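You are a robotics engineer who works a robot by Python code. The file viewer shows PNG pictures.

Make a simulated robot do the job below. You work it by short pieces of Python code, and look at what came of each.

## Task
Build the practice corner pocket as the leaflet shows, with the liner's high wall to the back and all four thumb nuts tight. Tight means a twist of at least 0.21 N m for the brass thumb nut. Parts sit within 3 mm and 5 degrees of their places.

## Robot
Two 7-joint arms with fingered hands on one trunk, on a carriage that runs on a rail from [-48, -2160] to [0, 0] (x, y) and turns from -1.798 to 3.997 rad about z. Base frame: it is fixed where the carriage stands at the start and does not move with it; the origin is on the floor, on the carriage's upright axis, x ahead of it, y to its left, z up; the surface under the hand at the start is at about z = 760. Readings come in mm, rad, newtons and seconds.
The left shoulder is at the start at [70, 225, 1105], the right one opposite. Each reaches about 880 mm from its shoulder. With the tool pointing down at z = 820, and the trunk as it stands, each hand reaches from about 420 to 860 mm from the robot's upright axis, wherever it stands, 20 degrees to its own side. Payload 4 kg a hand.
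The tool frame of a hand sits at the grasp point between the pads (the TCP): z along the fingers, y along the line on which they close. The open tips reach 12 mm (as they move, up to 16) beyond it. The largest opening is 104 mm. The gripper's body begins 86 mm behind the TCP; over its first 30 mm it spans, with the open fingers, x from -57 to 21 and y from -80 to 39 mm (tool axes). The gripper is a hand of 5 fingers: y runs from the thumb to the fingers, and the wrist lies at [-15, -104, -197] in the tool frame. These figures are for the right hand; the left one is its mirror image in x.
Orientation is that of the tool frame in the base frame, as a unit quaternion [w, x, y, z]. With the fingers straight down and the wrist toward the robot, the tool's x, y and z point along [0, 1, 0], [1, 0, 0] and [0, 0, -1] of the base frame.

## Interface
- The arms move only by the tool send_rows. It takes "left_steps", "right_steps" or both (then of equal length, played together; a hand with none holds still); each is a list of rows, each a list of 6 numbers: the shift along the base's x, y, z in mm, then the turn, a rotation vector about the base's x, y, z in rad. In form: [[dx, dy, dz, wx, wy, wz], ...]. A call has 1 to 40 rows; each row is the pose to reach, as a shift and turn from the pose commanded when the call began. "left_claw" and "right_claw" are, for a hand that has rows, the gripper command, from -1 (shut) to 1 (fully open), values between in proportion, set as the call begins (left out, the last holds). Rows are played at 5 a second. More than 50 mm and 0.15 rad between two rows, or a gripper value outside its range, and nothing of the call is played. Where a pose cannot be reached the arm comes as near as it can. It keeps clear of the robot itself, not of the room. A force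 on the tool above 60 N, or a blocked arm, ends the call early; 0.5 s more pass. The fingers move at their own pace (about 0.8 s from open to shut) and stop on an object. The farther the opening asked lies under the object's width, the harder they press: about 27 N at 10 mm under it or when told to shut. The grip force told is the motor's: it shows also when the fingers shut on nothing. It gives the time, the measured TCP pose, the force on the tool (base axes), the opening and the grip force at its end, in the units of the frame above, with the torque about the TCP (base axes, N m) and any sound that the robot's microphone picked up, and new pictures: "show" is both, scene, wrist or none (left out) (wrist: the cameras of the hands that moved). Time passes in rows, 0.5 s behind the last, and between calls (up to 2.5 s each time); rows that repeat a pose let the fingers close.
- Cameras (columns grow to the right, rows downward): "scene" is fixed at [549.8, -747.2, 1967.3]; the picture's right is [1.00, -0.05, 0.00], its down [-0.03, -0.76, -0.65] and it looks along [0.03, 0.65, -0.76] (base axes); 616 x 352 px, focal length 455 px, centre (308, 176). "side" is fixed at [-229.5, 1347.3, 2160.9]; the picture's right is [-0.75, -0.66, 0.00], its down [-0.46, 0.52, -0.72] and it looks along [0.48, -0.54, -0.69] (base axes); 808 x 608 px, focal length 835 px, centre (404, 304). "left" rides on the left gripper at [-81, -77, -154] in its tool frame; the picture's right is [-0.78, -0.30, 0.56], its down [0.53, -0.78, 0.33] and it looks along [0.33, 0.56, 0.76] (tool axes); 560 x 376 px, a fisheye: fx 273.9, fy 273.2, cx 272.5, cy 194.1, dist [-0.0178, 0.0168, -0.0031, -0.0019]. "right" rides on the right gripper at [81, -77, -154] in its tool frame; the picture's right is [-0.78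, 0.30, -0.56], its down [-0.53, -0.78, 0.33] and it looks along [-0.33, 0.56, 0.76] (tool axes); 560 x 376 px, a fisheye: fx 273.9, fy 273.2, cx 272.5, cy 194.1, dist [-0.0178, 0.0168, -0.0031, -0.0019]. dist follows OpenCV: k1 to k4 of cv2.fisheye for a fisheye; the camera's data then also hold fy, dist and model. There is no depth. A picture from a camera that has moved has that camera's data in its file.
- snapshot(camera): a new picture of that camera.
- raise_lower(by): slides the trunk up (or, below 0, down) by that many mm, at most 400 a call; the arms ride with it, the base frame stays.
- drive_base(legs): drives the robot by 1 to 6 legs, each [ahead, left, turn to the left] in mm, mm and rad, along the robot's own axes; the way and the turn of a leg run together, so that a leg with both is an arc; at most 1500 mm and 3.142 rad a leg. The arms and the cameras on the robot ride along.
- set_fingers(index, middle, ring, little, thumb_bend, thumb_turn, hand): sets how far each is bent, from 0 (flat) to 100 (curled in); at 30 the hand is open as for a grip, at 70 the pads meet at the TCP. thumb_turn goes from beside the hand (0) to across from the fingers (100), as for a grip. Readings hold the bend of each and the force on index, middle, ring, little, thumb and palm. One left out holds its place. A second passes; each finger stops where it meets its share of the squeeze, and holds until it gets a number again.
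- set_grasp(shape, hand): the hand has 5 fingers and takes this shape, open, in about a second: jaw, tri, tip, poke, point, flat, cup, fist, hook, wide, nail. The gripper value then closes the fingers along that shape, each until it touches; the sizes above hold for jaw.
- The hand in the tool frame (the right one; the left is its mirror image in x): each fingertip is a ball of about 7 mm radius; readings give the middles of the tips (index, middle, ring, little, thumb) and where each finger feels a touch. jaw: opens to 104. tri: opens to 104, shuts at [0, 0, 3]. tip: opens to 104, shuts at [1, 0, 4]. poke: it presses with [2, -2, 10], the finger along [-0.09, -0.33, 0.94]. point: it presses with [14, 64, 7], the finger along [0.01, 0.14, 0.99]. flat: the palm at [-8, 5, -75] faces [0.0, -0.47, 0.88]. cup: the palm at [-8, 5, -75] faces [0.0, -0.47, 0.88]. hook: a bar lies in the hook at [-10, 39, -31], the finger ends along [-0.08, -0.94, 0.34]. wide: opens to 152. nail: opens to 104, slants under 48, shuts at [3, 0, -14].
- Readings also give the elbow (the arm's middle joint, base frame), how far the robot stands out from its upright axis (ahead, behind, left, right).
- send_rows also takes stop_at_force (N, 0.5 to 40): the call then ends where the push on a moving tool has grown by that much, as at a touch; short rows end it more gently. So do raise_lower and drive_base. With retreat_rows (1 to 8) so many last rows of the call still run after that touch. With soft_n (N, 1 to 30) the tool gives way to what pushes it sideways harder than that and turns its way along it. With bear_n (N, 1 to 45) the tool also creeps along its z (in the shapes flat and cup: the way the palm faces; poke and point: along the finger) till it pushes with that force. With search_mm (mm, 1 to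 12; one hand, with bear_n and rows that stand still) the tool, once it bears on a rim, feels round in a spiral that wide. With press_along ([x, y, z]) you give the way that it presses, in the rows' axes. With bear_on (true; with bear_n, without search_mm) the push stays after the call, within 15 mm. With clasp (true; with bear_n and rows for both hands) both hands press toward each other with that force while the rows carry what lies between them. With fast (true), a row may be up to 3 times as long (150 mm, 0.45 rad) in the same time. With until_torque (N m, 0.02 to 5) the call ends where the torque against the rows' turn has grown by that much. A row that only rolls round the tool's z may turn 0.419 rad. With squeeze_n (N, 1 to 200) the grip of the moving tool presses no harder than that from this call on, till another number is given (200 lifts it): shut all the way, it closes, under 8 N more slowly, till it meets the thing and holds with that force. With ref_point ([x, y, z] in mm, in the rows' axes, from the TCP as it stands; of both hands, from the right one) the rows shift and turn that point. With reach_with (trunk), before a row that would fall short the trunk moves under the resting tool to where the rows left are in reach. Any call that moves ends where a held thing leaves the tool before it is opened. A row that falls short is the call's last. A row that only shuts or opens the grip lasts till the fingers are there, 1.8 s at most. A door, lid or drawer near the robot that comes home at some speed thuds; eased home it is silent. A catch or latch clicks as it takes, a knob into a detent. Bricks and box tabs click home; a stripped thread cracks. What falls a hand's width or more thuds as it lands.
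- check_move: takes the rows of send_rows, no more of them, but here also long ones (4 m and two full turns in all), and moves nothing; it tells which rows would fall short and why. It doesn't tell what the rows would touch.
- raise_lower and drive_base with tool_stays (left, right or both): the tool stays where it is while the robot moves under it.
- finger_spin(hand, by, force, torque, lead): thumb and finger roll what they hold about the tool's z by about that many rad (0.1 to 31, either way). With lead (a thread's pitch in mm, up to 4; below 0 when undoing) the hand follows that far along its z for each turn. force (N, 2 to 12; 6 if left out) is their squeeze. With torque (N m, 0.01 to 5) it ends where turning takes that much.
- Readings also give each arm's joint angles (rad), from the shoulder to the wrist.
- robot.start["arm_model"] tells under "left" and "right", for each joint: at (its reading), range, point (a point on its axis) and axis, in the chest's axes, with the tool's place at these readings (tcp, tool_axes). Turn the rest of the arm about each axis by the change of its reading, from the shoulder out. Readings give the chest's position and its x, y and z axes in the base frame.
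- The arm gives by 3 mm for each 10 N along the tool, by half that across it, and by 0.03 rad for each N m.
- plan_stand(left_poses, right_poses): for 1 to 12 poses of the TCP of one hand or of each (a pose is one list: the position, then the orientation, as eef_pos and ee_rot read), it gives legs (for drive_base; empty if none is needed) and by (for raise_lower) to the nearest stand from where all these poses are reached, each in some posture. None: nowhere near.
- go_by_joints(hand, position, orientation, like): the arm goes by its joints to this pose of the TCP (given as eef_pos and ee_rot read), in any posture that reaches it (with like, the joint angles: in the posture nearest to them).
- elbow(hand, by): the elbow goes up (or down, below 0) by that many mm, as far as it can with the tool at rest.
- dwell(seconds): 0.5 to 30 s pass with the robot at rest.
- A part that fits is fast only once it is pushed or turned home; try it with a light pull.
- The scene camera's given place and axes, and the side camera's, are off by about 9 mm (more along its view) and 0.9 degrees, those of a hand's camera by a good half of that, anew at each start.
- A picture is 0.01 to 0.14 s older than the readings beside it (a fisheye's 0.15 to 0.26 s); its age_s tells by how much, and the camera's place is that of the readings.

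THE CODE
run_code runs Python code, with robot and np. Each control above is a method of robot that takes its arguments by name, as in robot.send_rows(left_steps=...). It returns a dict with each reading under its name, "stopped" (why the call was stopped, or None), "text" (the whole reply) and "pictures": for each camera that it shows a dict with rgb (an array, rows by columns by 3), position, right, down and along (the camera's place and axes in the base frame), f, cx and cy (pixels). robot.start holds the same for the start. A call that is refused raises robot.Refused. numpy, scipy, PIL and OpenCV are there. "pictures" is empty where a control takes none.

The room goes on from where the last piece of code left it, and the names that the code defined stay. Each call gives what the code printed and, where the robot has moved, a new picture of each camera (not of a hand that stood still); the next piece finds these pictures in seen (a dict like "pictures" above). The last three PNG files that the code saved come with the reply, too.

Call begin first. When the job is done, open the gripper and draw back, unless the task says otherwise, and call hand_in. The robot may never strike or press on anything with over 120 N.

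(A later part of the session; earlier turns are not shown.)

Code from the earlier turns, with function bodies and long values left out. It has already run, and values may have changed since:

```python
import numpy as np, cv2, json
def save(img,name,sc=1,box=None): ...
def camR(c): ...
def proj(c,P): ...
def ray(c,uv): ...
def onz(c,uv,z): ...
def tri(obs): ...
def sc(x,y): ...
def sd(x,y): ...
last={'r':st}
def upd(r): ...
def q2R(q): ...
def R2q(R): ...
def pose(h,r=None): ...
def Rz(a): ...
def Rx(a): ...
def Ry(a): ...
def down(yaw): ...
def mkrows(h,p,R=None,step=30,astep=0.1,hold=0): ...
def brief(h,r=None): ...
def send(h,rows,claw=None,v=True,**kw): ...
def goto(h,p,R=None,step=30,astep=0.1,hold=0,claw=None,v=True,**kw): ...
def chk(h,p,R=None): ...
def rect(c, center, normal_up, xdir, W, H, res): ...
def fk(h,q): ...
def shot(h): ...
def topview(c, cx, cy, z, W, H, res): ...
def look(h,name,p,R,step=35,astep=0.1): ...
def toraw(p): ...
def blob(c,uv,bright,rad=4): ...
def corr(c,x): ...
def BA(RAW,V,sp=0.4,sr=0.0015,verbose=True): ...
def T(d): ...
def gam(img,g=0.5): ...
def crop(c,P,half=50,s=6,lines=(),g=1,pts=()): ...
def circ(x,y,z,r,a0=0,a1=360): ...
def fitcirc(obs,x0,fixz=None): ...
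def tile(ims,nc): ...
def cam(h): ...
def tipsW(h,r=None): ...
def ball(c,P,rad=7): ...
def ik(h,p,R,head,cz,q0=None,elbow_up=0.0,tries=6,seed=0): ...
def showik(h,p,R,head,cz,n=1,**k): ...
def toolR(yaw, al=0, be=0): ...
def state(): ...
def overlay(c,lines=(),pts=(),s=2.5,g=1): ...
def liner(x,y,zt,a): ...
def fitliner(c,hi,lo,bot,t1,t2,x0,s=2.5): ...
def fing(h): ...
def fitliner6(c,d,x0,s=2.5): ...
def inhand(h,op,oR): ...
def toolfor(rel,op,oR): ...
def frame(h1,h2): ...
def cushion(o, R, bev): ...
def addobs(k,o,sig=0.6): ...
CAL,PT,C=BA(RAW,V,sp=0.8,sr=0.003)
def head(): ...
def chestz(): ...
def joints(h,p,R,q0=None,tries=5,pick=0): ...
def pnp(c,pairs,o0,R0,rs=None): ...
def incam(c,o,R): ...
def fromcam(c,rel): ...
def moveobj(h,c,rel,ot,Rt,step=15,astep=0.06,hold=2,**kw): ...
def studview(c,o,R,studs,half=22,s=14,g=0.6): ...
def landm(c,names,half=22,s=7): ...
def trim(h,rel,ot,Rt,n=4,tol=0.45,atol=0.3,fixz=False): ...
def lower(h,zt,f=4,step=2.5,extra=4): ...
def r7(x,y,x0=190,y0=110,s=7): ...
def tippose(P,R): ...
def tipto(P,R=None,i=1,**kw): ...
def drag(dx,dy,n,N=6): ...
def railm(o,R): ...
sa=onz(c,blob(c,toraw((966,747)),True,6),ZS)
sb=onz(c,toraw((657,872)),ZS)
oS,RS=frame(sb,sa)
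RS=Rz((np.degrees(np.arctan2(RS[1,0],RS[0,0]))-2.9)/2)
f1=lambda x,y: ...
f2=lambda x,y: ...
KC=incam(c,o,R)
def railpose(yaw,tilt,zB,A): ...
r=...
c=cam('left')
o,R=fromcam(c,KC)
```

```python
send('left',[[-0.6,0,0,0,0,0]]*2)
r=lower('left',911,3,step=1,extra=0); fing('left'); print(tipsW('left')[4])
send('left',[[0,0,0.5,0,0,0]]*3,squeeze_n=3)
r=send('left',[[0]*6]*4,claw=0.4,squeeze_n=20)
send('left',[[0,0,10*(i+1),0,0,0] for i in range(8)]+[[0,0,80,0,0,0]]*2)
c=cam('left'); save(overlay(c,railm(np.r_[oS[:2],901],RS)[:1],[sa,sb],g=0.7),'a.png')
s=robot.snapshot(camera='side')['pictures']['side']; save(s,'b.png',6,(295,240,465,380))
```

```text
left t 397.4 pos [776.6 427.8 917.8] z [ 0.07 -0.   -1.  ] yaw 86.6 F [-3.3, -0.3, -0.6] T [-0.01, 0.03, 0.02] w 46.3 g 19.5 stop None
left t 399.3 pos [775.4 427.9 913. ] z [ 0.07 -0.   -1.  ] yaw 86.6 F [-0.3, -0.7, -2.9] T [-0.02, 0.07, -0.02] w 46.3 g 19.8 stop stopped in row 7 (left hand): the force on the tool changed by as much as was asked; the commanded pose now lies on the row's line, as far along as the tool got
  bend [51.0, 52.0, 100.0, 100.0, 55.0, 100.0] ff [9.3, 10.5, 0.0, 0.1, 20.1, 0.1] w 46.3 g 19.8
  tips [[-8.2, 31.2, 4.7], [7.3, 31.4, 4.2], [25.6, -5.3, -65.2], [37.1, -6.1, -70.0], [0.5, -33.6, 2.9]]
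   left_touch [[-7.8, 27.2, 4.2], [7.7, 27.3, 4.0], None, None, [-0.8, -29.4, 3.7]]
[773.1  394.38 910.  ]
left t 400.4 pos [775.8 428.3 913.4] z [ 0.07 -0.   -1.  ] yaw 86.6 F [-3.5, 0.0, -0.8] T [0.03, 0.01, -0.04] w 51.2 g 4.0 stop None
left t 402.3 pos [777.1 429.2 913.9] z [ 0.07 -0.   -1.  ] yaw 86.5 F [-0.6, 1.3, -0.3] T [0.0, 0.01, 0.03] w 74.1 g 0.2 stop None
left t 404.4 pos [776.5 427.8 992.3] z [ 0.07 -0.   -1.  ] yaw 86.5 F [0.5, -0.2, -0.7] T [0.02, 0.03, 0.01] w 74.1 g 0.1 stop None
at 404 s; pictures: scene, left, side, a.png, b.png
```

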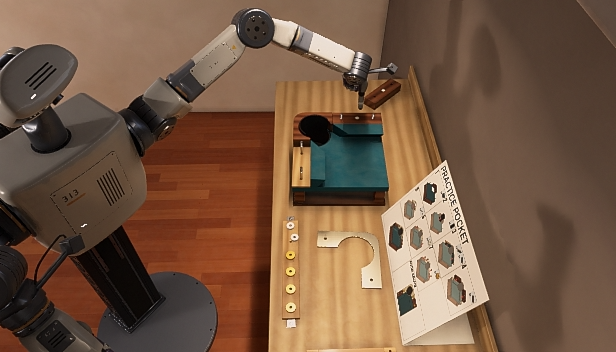

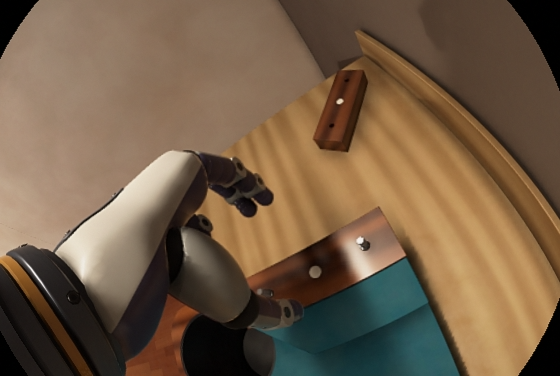

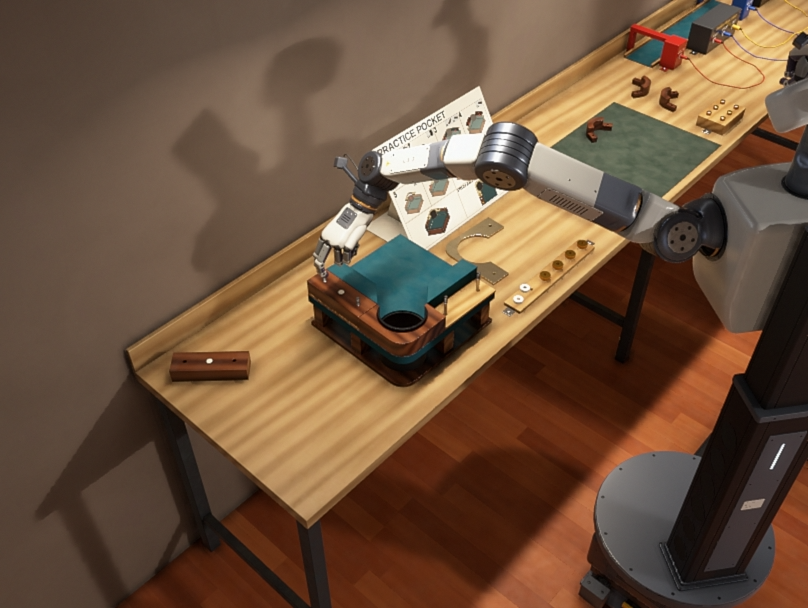

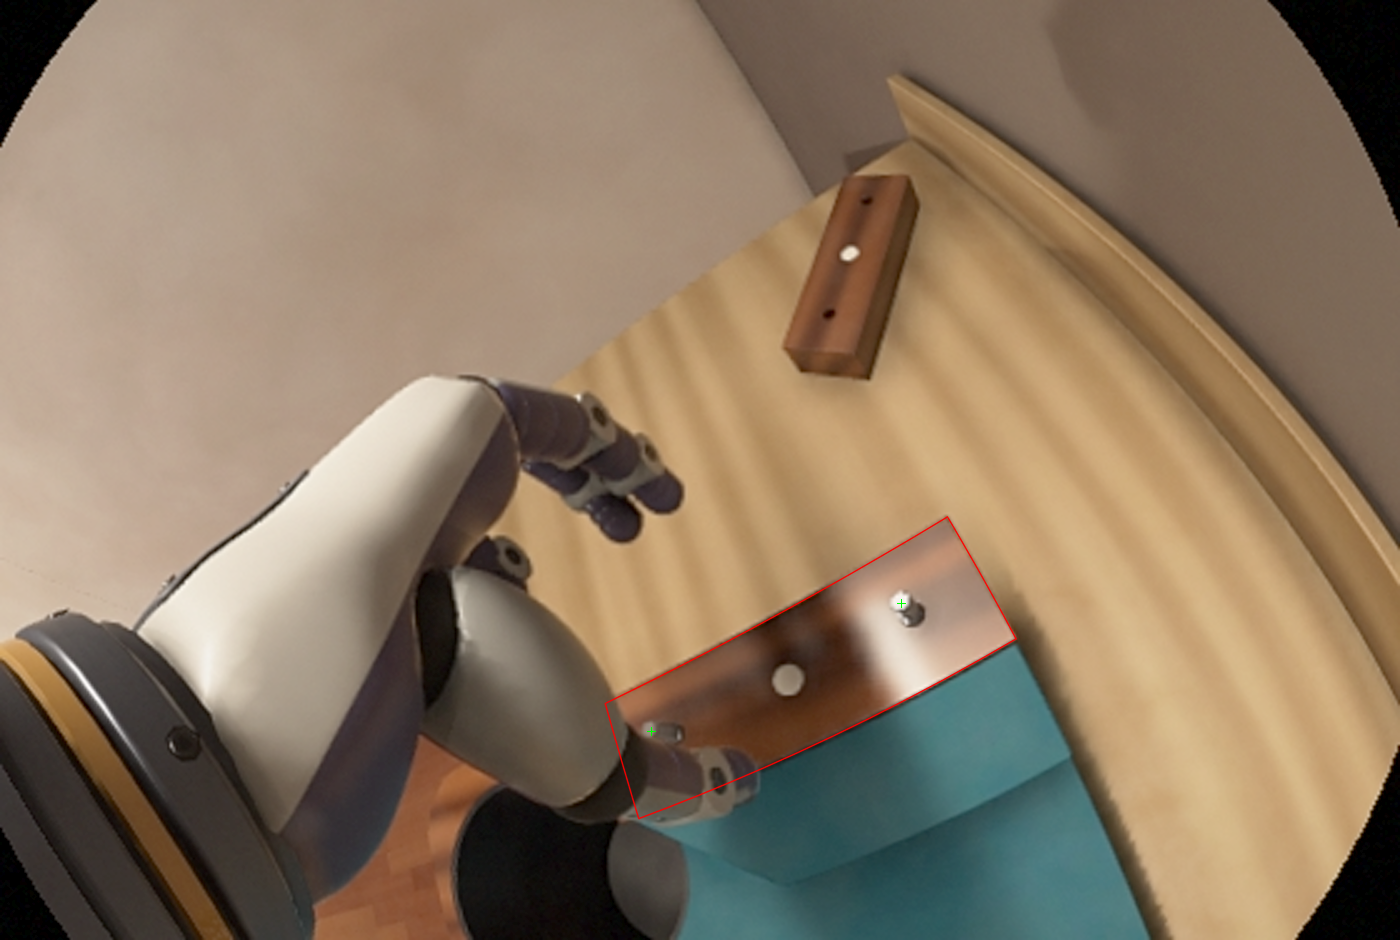

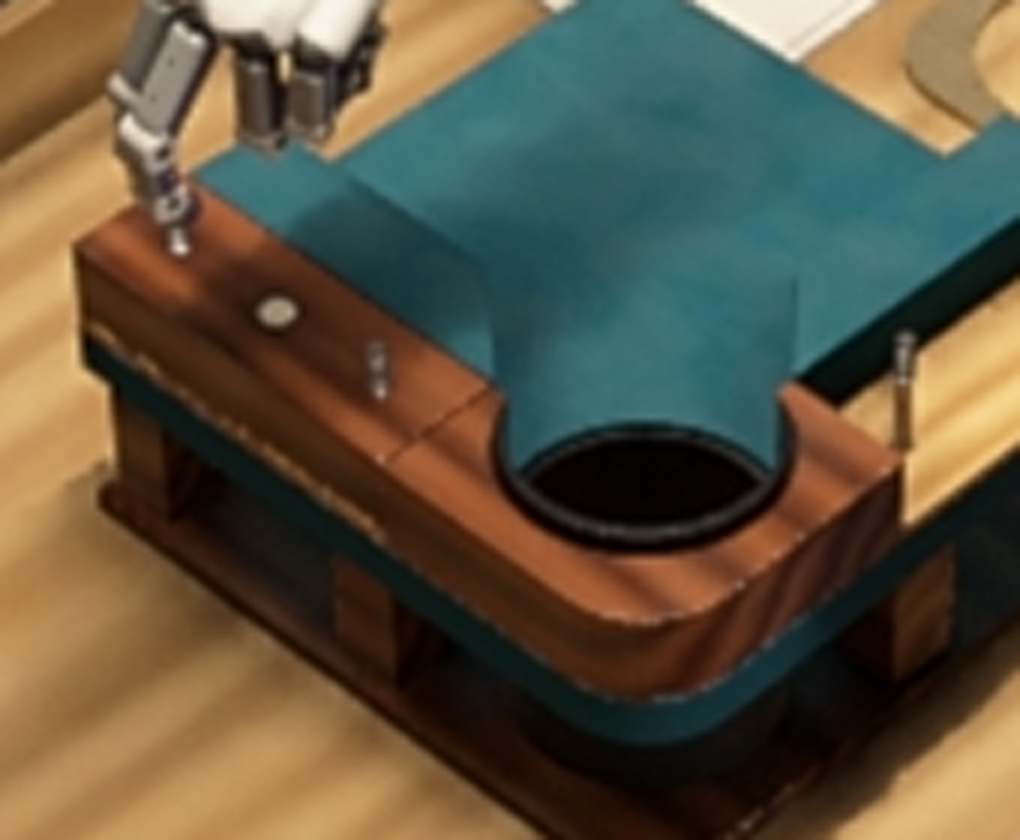

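```python
state()
s1=robot.snapshot(camera='scene'); s2=robot.snapshot(camera='side')
print(s1.keys())
import inspect
```

```text
base [-1.7, -2.2, -0.695] deg -39.8 chest [0.3, -1.4, 1197.3] stop None
   left [776.5, 427.8, 992.3] q [-0.473, 2.1, -0.496, 1.136, 1.819, -1.038, 1.888] elb [457.4, 300.4, 1335.6]
   right [222.8, -482.6, 1213.6] q [2.339, 1.025, -1.759, 2.063, -1.553, 1.47, -2.117] elb [-162.1, -523.3, 1327.3]
dict_keys(['stopped', 'text', 'taken', 'pictures'])
at 404 s; pictures: none, as the robot has not moved
```

```python
save(s1['pictures']['scene'],'a.png',2.5); save(s2['pictures']['side'],'b.png',2)
c=cam('left'); save(c,'c.png',2.5)
print(PT)
```

```text
{'bBi': array([688.3 , 402.98, 900.7 ]), 'bBo': array([691.01, 458.26, 902.79]), 'bCi': array([608.72, 329.61, 900.26]), 'bCo': array([551.62, 332.87, 901.9 ]), 'c1h1': array([582.09, 764.11, 766.57]), 'c1h2': array([581.75, 653.44, 767.93]), 'c2h1': array([752.49, 739.71, 768.63]), 'c2h2': array([720.16, 634.98, 767.84]), 'deckMM': array([542.98, 163.06, 861.87]), 'deckPM': array([846.28, 147.35, 860.45]), 'deckPP': array([861.63, 450.64, 861.21]), 'dot1': array([896.47, 556.33, 796.95]), 'dot2': array([925.41, 701.2 , 797.14]), 'kb1': array([675.1 , 219.94, 902.79]), 'kh1': array([671.36, 261.14, 868.38]), 'kh2': array([741.11, 345.31, 868.58]), 'kn1': array([710.14, 191.2 , 899.28]), 'kn2': array([783.54, 279.65, 900.62]), 'ks1': array([630.04, 256.31, 865.12]), 'ks2': array([737.86, 387.23, 867.68]), 'ph1': array([638.72,  28.97, 774.02]), 'ph2': array([ 762.67, -121.6 ,  770.45]), 'r1hf': array([951.24, 561.57, 796.42]), 'r1hn': array([841.27, 551.12, 796.86]), 'r2hf': array([965.61, 738.52, 796.7 ]), 'r2hn': array([883.68, 663.68, 797.3 ]), 'sA': array([831.41, 423.34, 919.5 ]), 'sB': array([721.25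, 428.92, 919.2 ]), 'sC': array([578.32, 300.16, 922.65]), 'sD': array([572.8 , 190.67, 922.16]), 'screw': array([533.33, 109.86, 766.31]), 'w1': array([532.61,  73.35, 780.95]), 'w2': array([543.99,  29.58, 781.29])}
at 404 s; pictures: a.png, b.png, c.png
```

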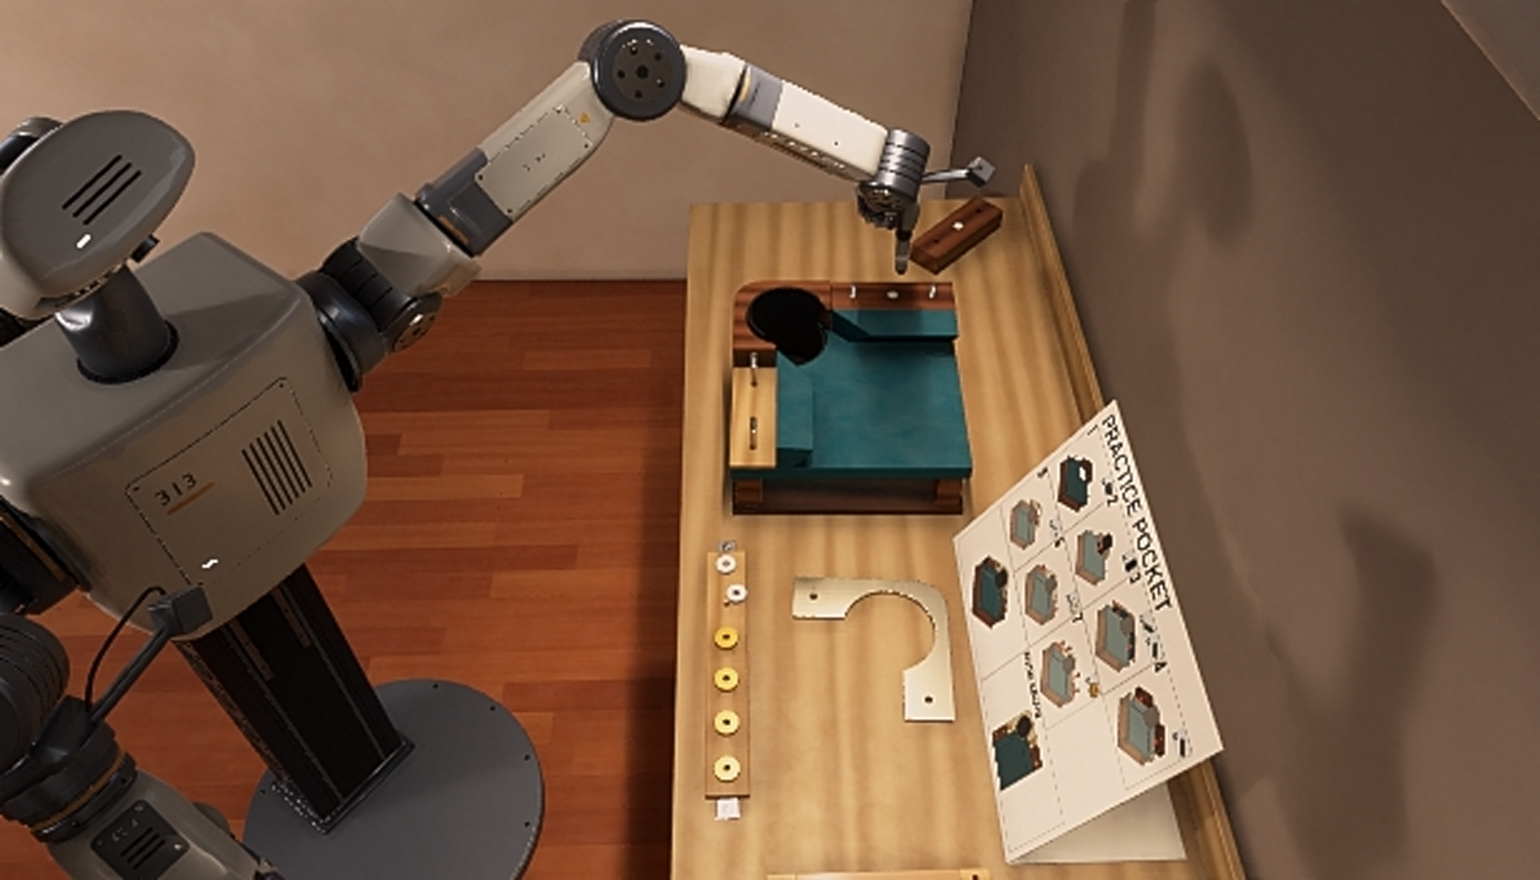

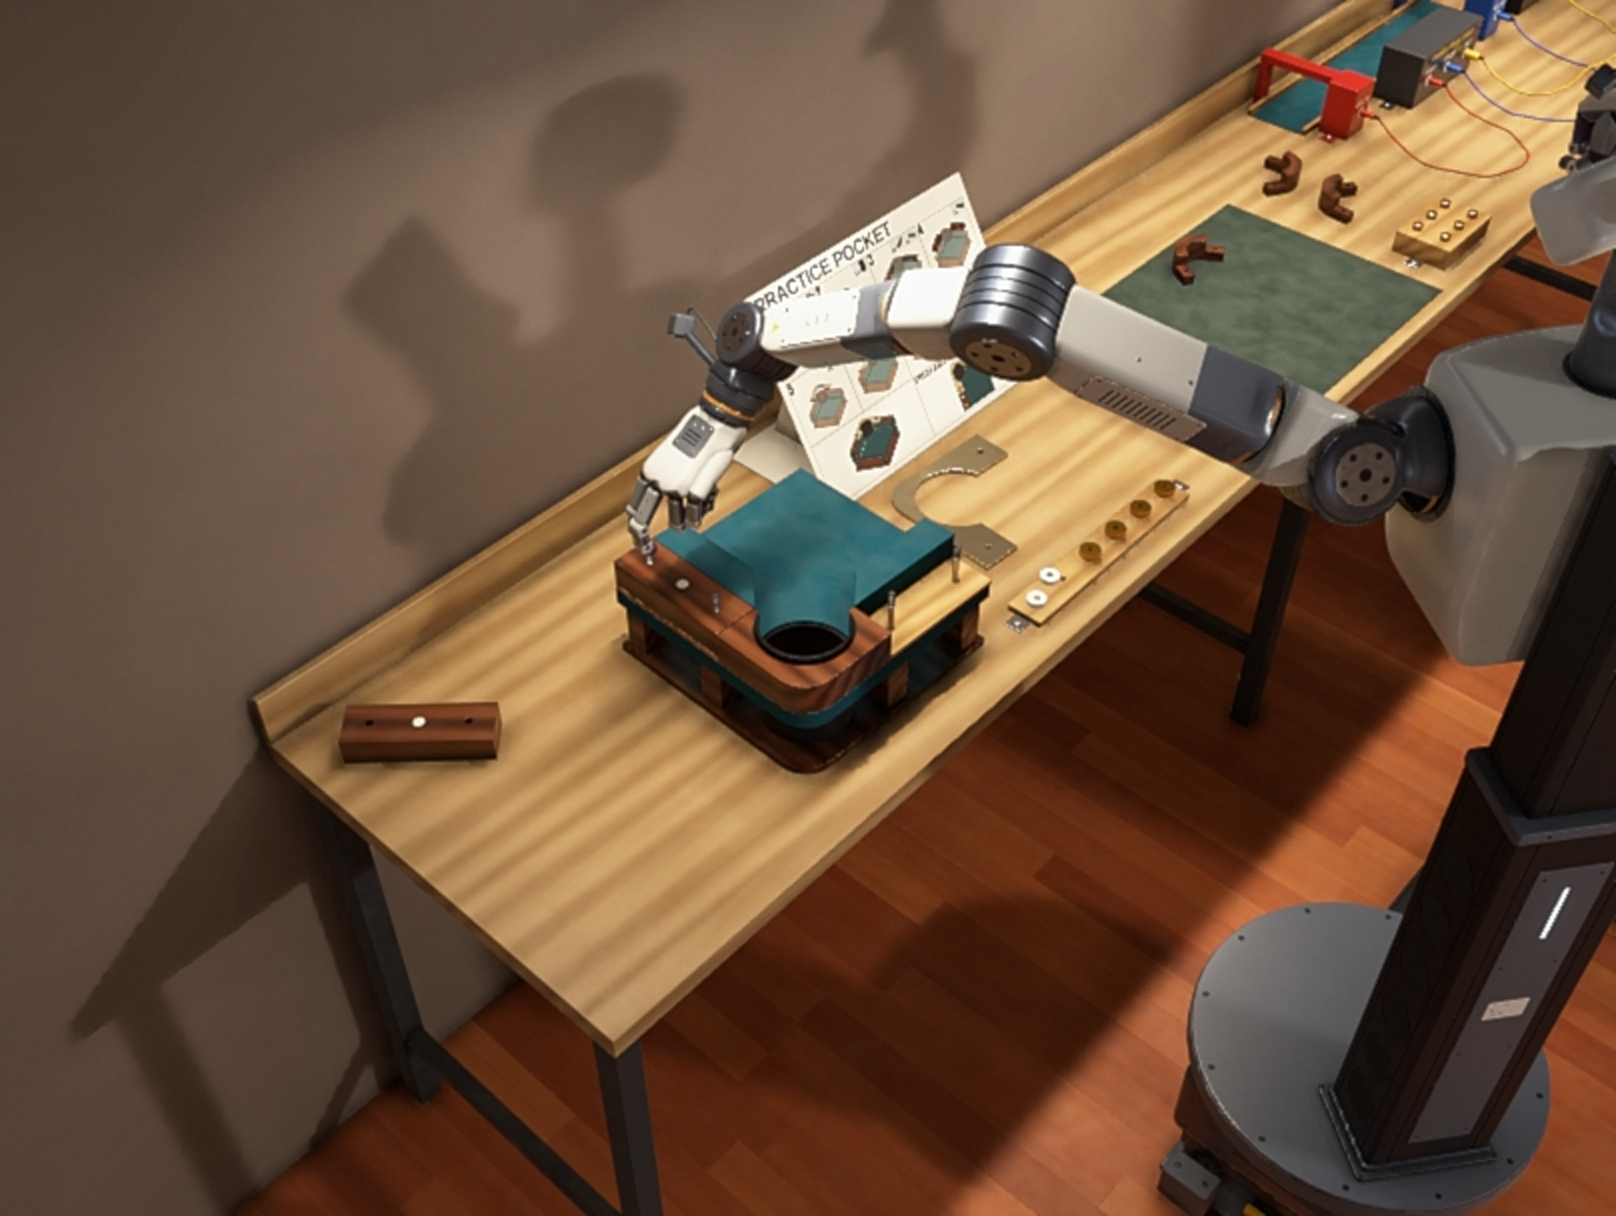

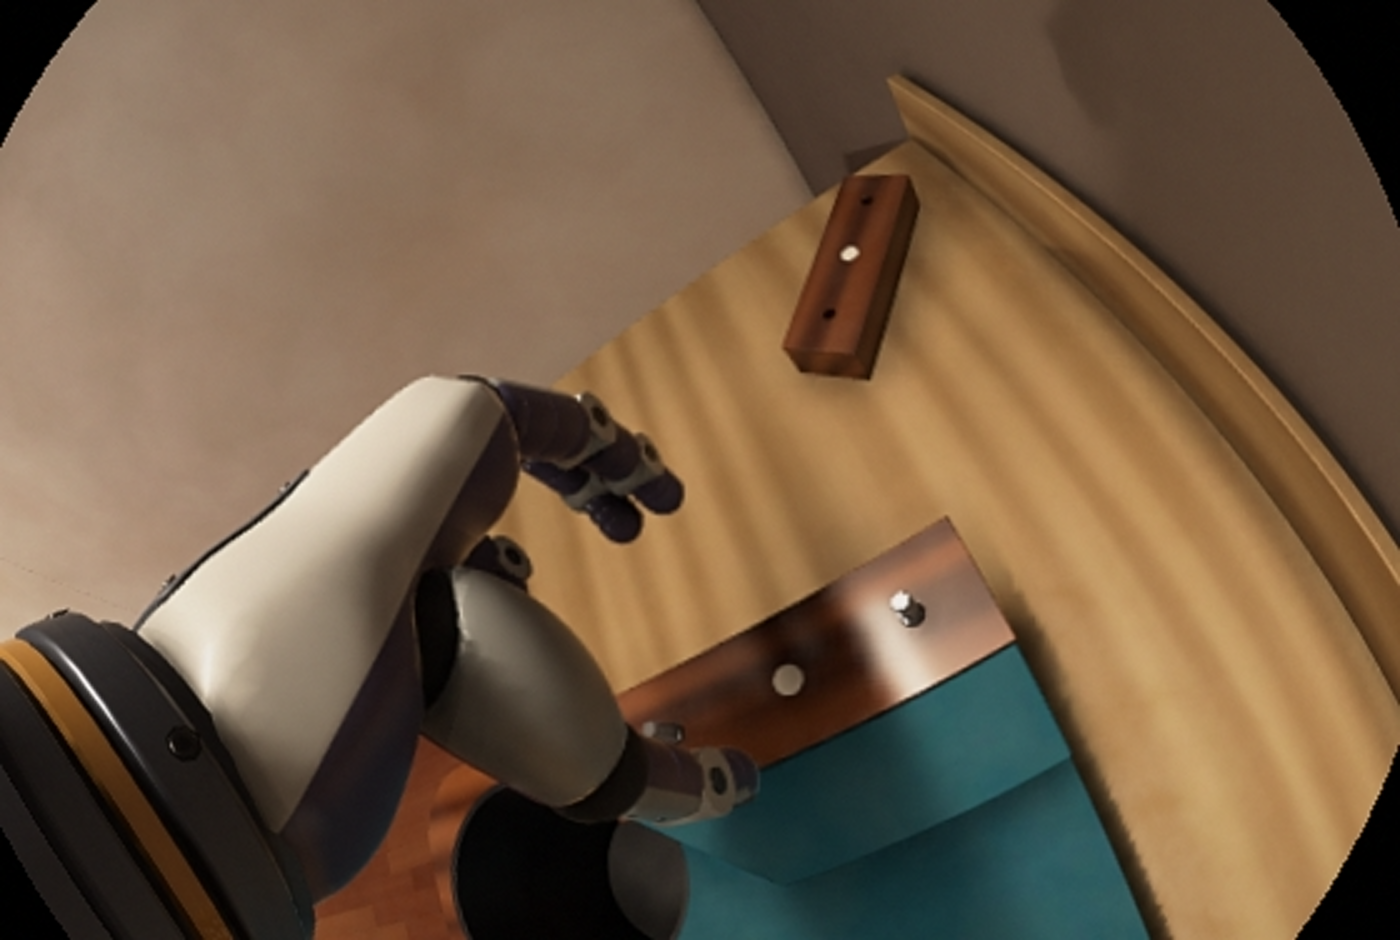

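```python
for n in ['r2hn','dot2','r2hf']:
    uv=blob(c,proj(c,PT[n])[0],n=='dot2',rad=4); print(n,onz(c,uv,795.5))
tipT=np.array([11,106.5,-19.5]); 
def boxd(P):
    # distance to the assembly (box up to z=906) and the studs
    q=Rz(2.9)@(P-np.array([700,305,0])); d=np.array([max(abs(q[0])-158,0),max(abs(q[1])-156,0),max(P[2]-906,0)])
    ds=[np.linalg.norm(np.r_[P[:2]-PT[n][:2],max(P[2]-921,0)])-4 for n in['sA','sB','sC','sD']]
    return min(np.linalg.norm(d),min(ds))
u=np.array([np.cos(np.radians(42.4)),np.sin(np.radians(42.4)),0])
T0=np.array([883.7,663.7,802])-12*u
import time
for yaw,al,be in [(30,0,8),(25,0,4),(30,10,3),(35,15,0),(30,15,3),(25,5,3),(30,10,0),(36,20,0)]:
    R=toolR(yaw,al,be); p=T0-R@tipT; cp=p+R@np.array([-81,-77,-154]); w=p+R@np.array([15,-104,-197])
    dd=min(boxd(cp+np.array([-s,-0.1*s,0])) for s in range(0,250,10))
    print((yaw,al,be),'cam',np.round(cp),'clear %.0f'%dd,'wrist',np.round(w),'r %.0f'%np.hypot(*w[:2]),'bearing %.0f'%np.degrees(np.arctan2(w[1],w[0])))
    showik('left',p,R,np.degrees(np.arctan2(w[1],w[0]))-72.7,1060,q0=[1.3,1,-1,1.0,1.3,-1.3,0.3],tries=2)
```

```text
r2hn [883.64 664.52 795.5 ]
dot2 [924.59 701.73 795.5 ]
r2hf [964.82 738.42 795.5 ]
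(30, 0, 8) cam [747. 476. 910.] clear 4 wrist [671. 542. 948.] r 863 bearing 39
err 0.0 margin 0.63 [ 0.11  1.53 -0.55  0.67  1.64 -0.51  0.35] elbow [ 388.  419. 1037.] wrist [671. 542. 949.]
(25, 0, 4) cam [739. 491. 923.] clear 18 wrist [672. 565. 964.] r 878 bearing 40
err 0.0 margin 0.47 [ 0.33  1.41 -0.35  0.51  1.51 -0.72  0.  ] elbow [ 392.  414. 1009.] wrist [671. 565. 965.]
(30, 10, 3) cam [745. 501. 941.] clear 37 wrist [668. 574. 965.] r 881 bearing 41
err 0.0 margin 0.42 [ 0.44  1.39 -0.37  0.46  1.58 -0.75  0.04] elbow [ 395.  411. 1005.] wrist [668. 574. 965.]
(35, 15, 0) cam [756. 506. 956.] clear 53 wrist [674. 576. 972.] r 886 bearing 41
err 0.0 margin 0.34 [ 0.58  1.34 -0.26  0.37  1.41 -0.84  0.09] elbow [ 407.  399. 1001.] wrist [673. 575. 973.]
(30, 15, 3) cam [738. 511. 946.] clear 47 wrist [661. 586. 962.] r 884 bearing 42
err 0.0 margin 0.36 [ 0.5   1.33 -0.19  0.39  1.48 -0.8  -0.05] elbow [397. 408. 994.] wrist [661. 586. 962.]
(25, 5, 3) cam [737. 502. 934.] clear 32 wrist [668. 580. 967.] r 884 bearing 41
err 0.0 margin 0.36 [ 0.52  1.34 -0.26  0.4   1.41 -0.8  -0.12] elbow [400. 405. 999.] wrist [668. 579. 968.]
(30, 10, 0) cam [750. 506. 950.] clear 48 wrist [675. 580. 976.] r 890 bearing 41
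err 0.0 margin 0.23 [ 0.78  1.3  -0.29  0.26  1.27 -0.88 -0.1 ] elbow [ 420.  388. 1005.] wrist [675. 580. 976.]
(36, 20, 0) cam [750. 515. 960.] clear 60 wrist [667. 584. 967.] r 886 bearing 41
err 0.0 margin 0.32 [ 0.58  1.31 -0.13  0.35  1.37 -0.85  0.06] elbow [405. 400. 994.] wrist [666. 584. 968.]
at 404 s; pictures: none, as the robot has not moved
```

```python
goto('left',[740,480,1080],toolR(60))
upd(robot.set_grasp(shape='flat',hand='left')); fing('left')
Rd=toolR(30,10,4)
upd(robot.drive_base(legs=[[0,0,float(np.radians(7.8))]])); state()
tipto([830,640,1060],Rd); state()
upd(robot.raise_lower(by=float(1085-chestz()))); state()
print(tipsW('left'))
chk('left',T0+[0,0,-3]-Rd@np.array(last['r']['left_fingertips'][1]),Rd);
```

```text
left t 405.9 pos [ 739.   479.7 1080.7] z [-0.  0. -1.] yaw 60.0 F [0.2, 0.7, -0.6] T [-0.01, 0.0, 0.0] w 74.1 g 0.0 stop None
  bend [1.0, 2.0, 8.0, 15.0, 33.0, 8.0] ff [0.0, 0.0, 0.0, 0.1, 0.0, 0.1] w 96.1 g 0.0
  tips [[-12.3, 95.4, -22.8], [9.7, 103.2, -16.5], [31.6, 89.2, -15.1], [55.6, 67.0, -27.5], [-47.5, 53.9, -45.6]]
base [-2.8, -1.1, -0.56] deg -32.1 chest [-0.6, -0.4, 1197.8] stop None
   left [669.2, 573.3, 1079.7] q [0.073, 2.204, -0.892, 1.279, 1.812, -0.876, 1.288] elb [329.0, 395.7, 1387.1]
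   right [285.3, -446.5, 1213.6] q [2.337, 1.025, -1.759, 2.063, -1.555, 1.47, -2.117] elb [-90.9, -541.2, 1330.0]
left t 410.1 pos [ 747.3  575.4 1036. ] z [ 0.14 -0.11 -0.98] yaw 30.6 F [0.3, 0.7, 0.2] T [0.01, -0.04, 0.02] w 0.0 g 0.0 stop None
base [-2.8, -1.1, -0.56] deg -32.1 chest [0.3, -0.4, 1198.1] stop None
   left [747.3, 575.4, 1036.0] q [0.565, 1.869, -1.007, 0.99, 1.97, -0.646, 0.33] elb [325.8, 450.2, 1277.1]
   right [286.5, -448.1, 1214.9] q [2.337, 1.025, -1.759, 2.063, -1.555, 1.47, -2.117] elb [-90.9, -541.2, 1330.0]
base [-2.8, -1.1, -0.56] deg -32.1 chest [-0.2, 0.5, 1085.1] stop None
   left [745.3, 576.3, 923.9] q [0.553, 1.876, -1.011, 0.997, 1.984, -0.634, 0.333] elb [321.0, 455.0, 1166.1]
   right [285.8, -446.9, 1101.7] q [2.334, 1.025, -1.754, 2.065, -1.555, 1.471, -2.115] elb [-87.5, -540.7, 1215.9]
[[829.66 617.92 955.63]
 [828.14 640.91 948.91]
 [808.74 657.09 948.17]
 [776.86 666.39 954.92]
 [807.59 575.99 981.41]]
every row is in reach
left fingertips at the last pose, as now bent (base frame): [[878.0, 632.0, 806.0], [876.0, 655.0, 799.0], [857.0, 671.0, 798.0], [825.0, 680.0, 805.0], [855.0, 590.0, 831.0]]
at 412 s; pictures: scene, right, left, side
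```

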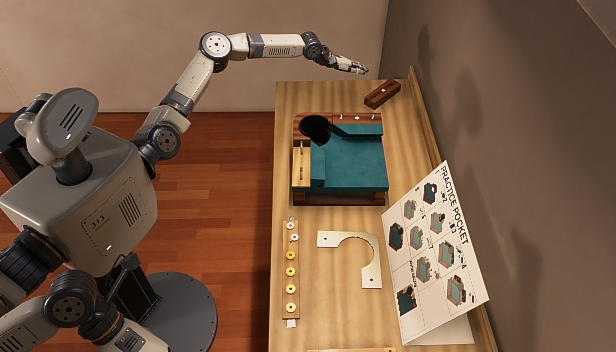

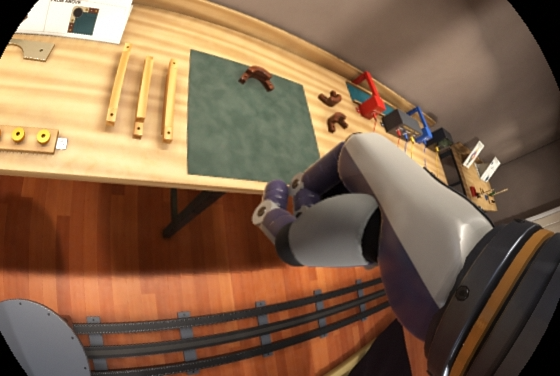

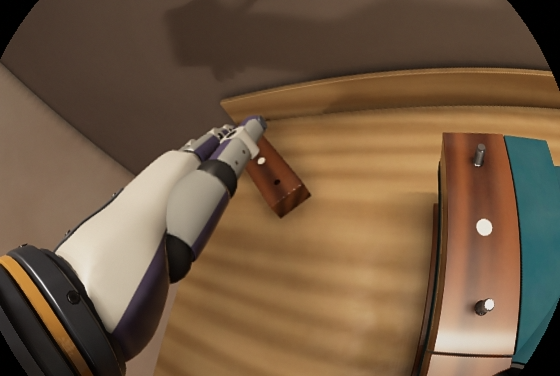

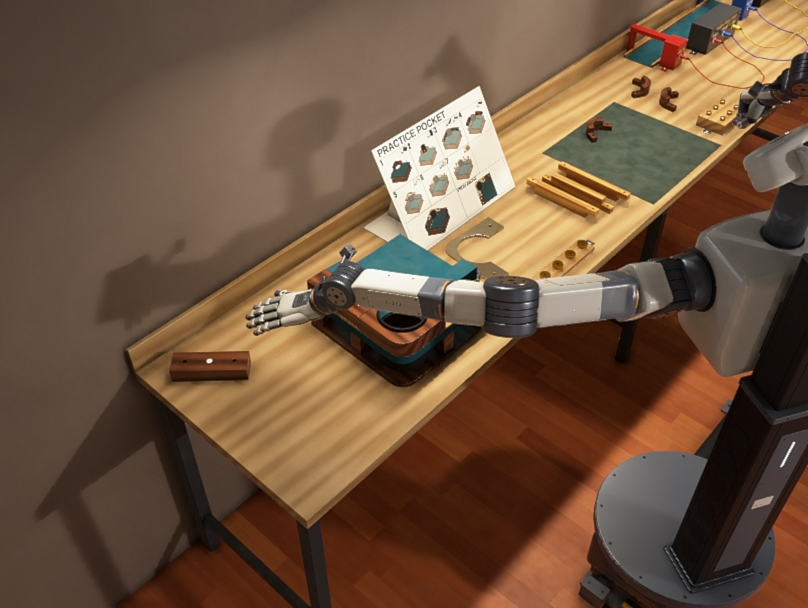

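```python
upd(robot.set_fingers(index=0,middle=5,ring=0,little=0,hand='left')); upd(robot.dwell(seconds=0.5)); fing('left')
tipto(T0+[0,0,50],Rd); tipto(T0+[0,0,12],Rd,step=10,hold=1); state(); print(tipsW('left'))
c=cam('left'); save(overlay(c,railm(np.array([924.6,701.5,795]),Rz(42.4)),tipsW('left')[:3]),'a.png')
```

```text
bend [0.0, 5.0, 0.0, 1.0, 32.0, 0.0] ff [0.0, 0.0, 0.0, 0.1, 0.0, 0.0] w 39.1 g 0.1
  tips [[-11.8, 95.7, -23.6], [11.4, 99.4, -13.4], [33.2, 97.3, -23.9], [55.7, 75.2, -36.3], [-41.1, 57.1, -47.3]]
left t 414.7 pos [797.4 594.  831.3] z [ 0.15 -0.12 -0.98] yaw 30.7 F [0.0, -0.6, 0.9] T [-0.01, 0.01, 0.01] w 39.1 g 0.0 stop None
left t 415.9 pos [798.4 591.4 796.4] z [ 0.15 -0.12 -0.98] yaw 30.7 F [0.3, -0.1, 1.3] T [0.03, -0.02, 0.01] w 39.1 g 0.1 stop None
base [-2.8, -1.1, -0.56] deg -32.1 chest [0.3, 0.5, 1085.1] stop None
   left [798.4, 591.4, 796.4] q [0.674, 1.375, -0.735, 0.37, 1.759, -0.695, -0.026] elb [405.1, 402.0, 1031.1]
   right [286.9, -446.9, 1098.9] q [2.334, 1.025, -1.754, 2.065, -1.557, 1.471, -2.115] elb [-89.2, -541.6, 1213.4]
[[882.83 632.87 828.14]
 [876.07 653.34 814.32]
 [861.98 672.08 820.69]
 [830.12 681.43 827.44]
 [860.68 590.97 853.91]]
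at 416 s; pictures: scene, left, side, a.png
```

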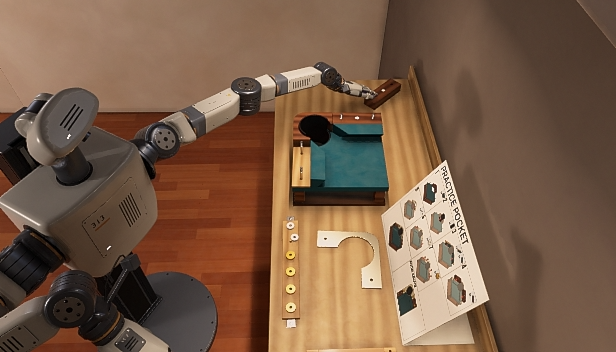

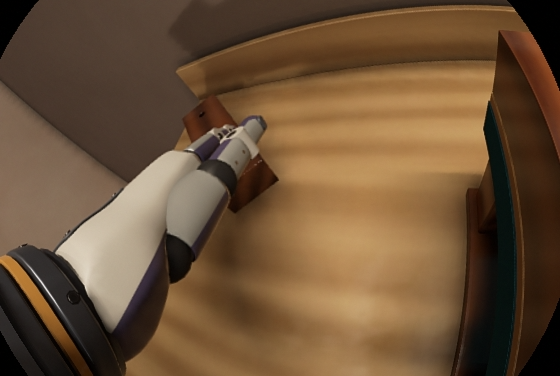

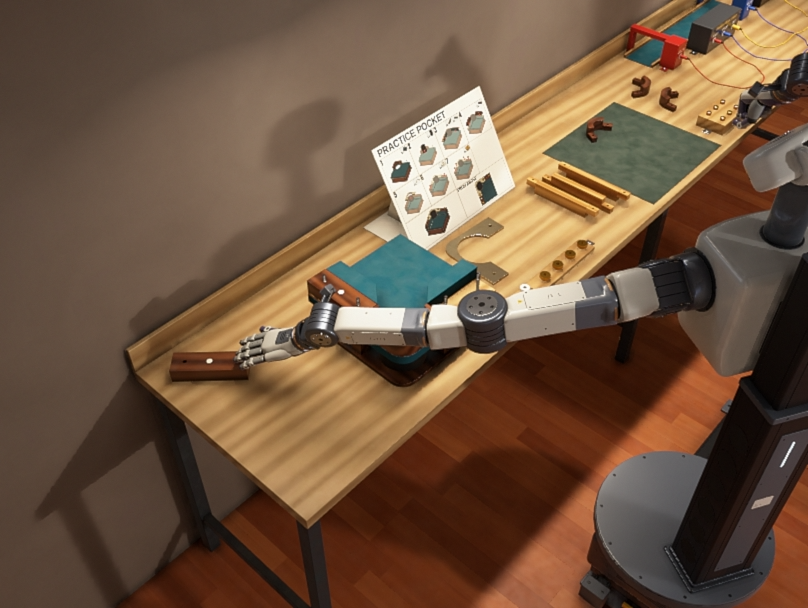

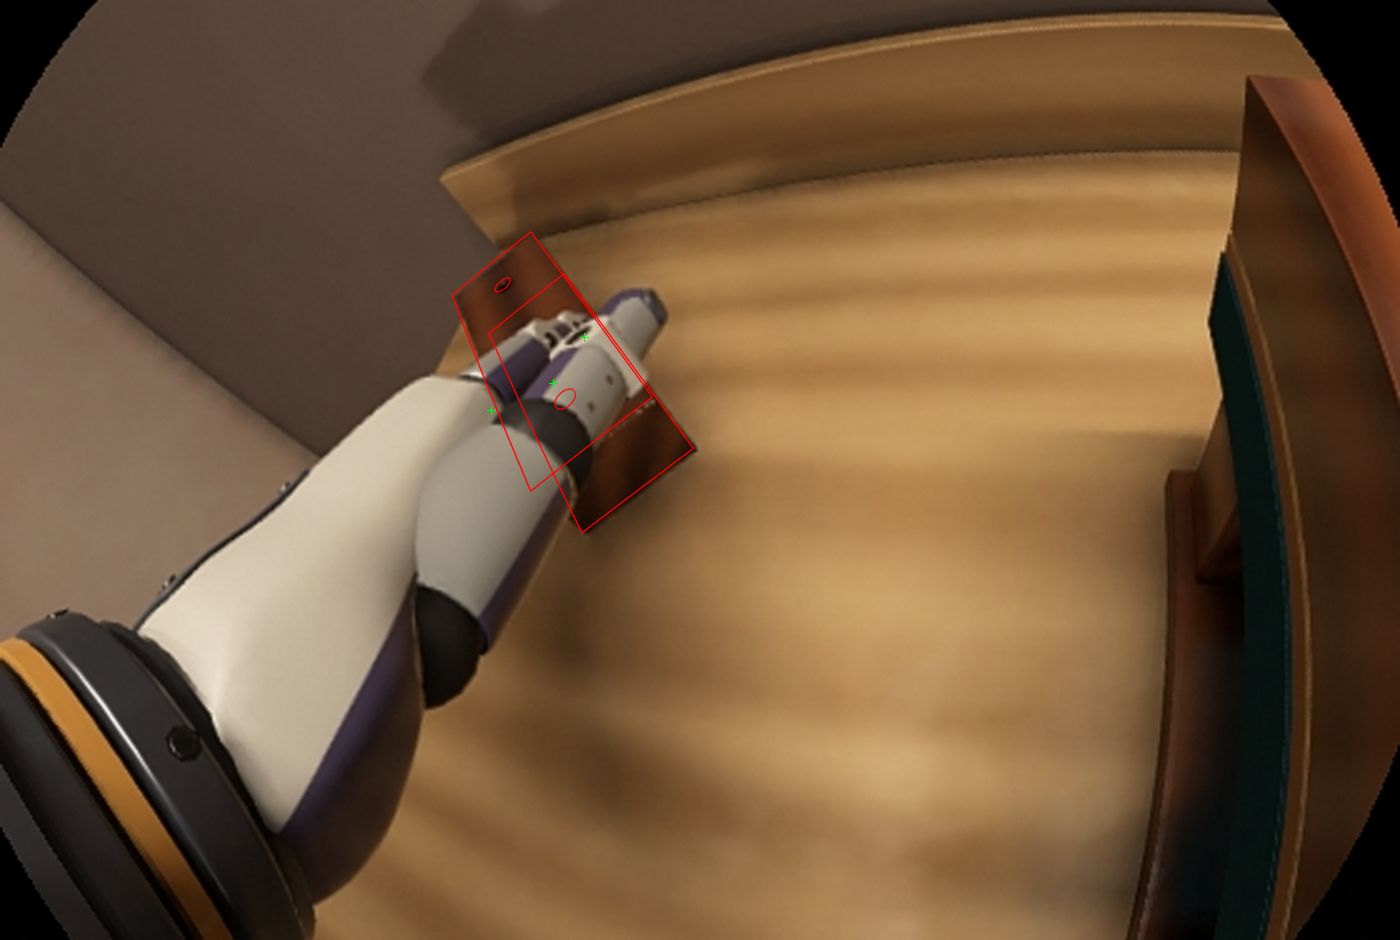

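```python
send('left',[[0,0,-1.5*(i+1),0,0,0] for i in range(14)],stop_at_force=3); print(tipsW('left')[1],last['r']['left_finger forces'])
r=send('left',[[0,0,0,0,0,0]]*8,bear_n=6,press_along=[0,0,-1]); print(tipsW('left')[1],r['left_finger forces'])
drag(-14,-4,14); drag(-40,-8,16)
c=cam('left'); save(overlay(c,railm(np.array([924.6,701.5,795]),Rz(42.4)),tipsW('left')[:3]),'a.png')
```

```text
left t 419.3 pos [800.5 593.3 783.1] z [ 0.16 -0.1  -0.98] yaw 30.3 F [0.3, -0.9, 2.5] T [0.19, -0.24, -0.07] w 39.1 g 1.3 stop stopped in row 14 (left hand): the force on the tool changed by as much as was asked; the commanded pose now lies on the row's line, as far along as the tool got
[878.14 653.23 801.78] [0.1, 3.5, 0.0, 0.0, 0.0, 0.0]
left t 421.4 pos [799.5 596.5 781. ] z [ 0.16 -0.1  -0.98] yaw 30.5 F [-0.3, 1.1, 6.1] T [0.37, -0.47, -0.01] w 39.1 g 3.2 stop None
[877.1  656.26 801.55] [0.0, 6.2, 0.0, 0.0, 0.0, 0.1]
left t 424.8 pos [786.8 590.8 777.8] z [ 0.16 -0.1  -0.98] yaw 30.3 F [1.7, -0.6, 4.9] T [0.38, -0.39, -0.13] w 39.1 g 2.9 stop None
[867.32 653.47 800.46] [0.1, 5.8, 0.0, 0.0, 0.0, 0.0]
left t 428.4 pos [743.2 579.8 756.5] z [ 0.15 -0.11 -0.98] yaw 30.5 F [0.4, 0.4, -0.7] T [0.0, -0.04, 0.01] w 39.1 g 0.1 stop None
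[821.53 640.55 774.79] [0.0, 0.1, 0.1, 0.0, 0.0, 0.0]
at 428 s; pictures: scene, left, side, a.png
```

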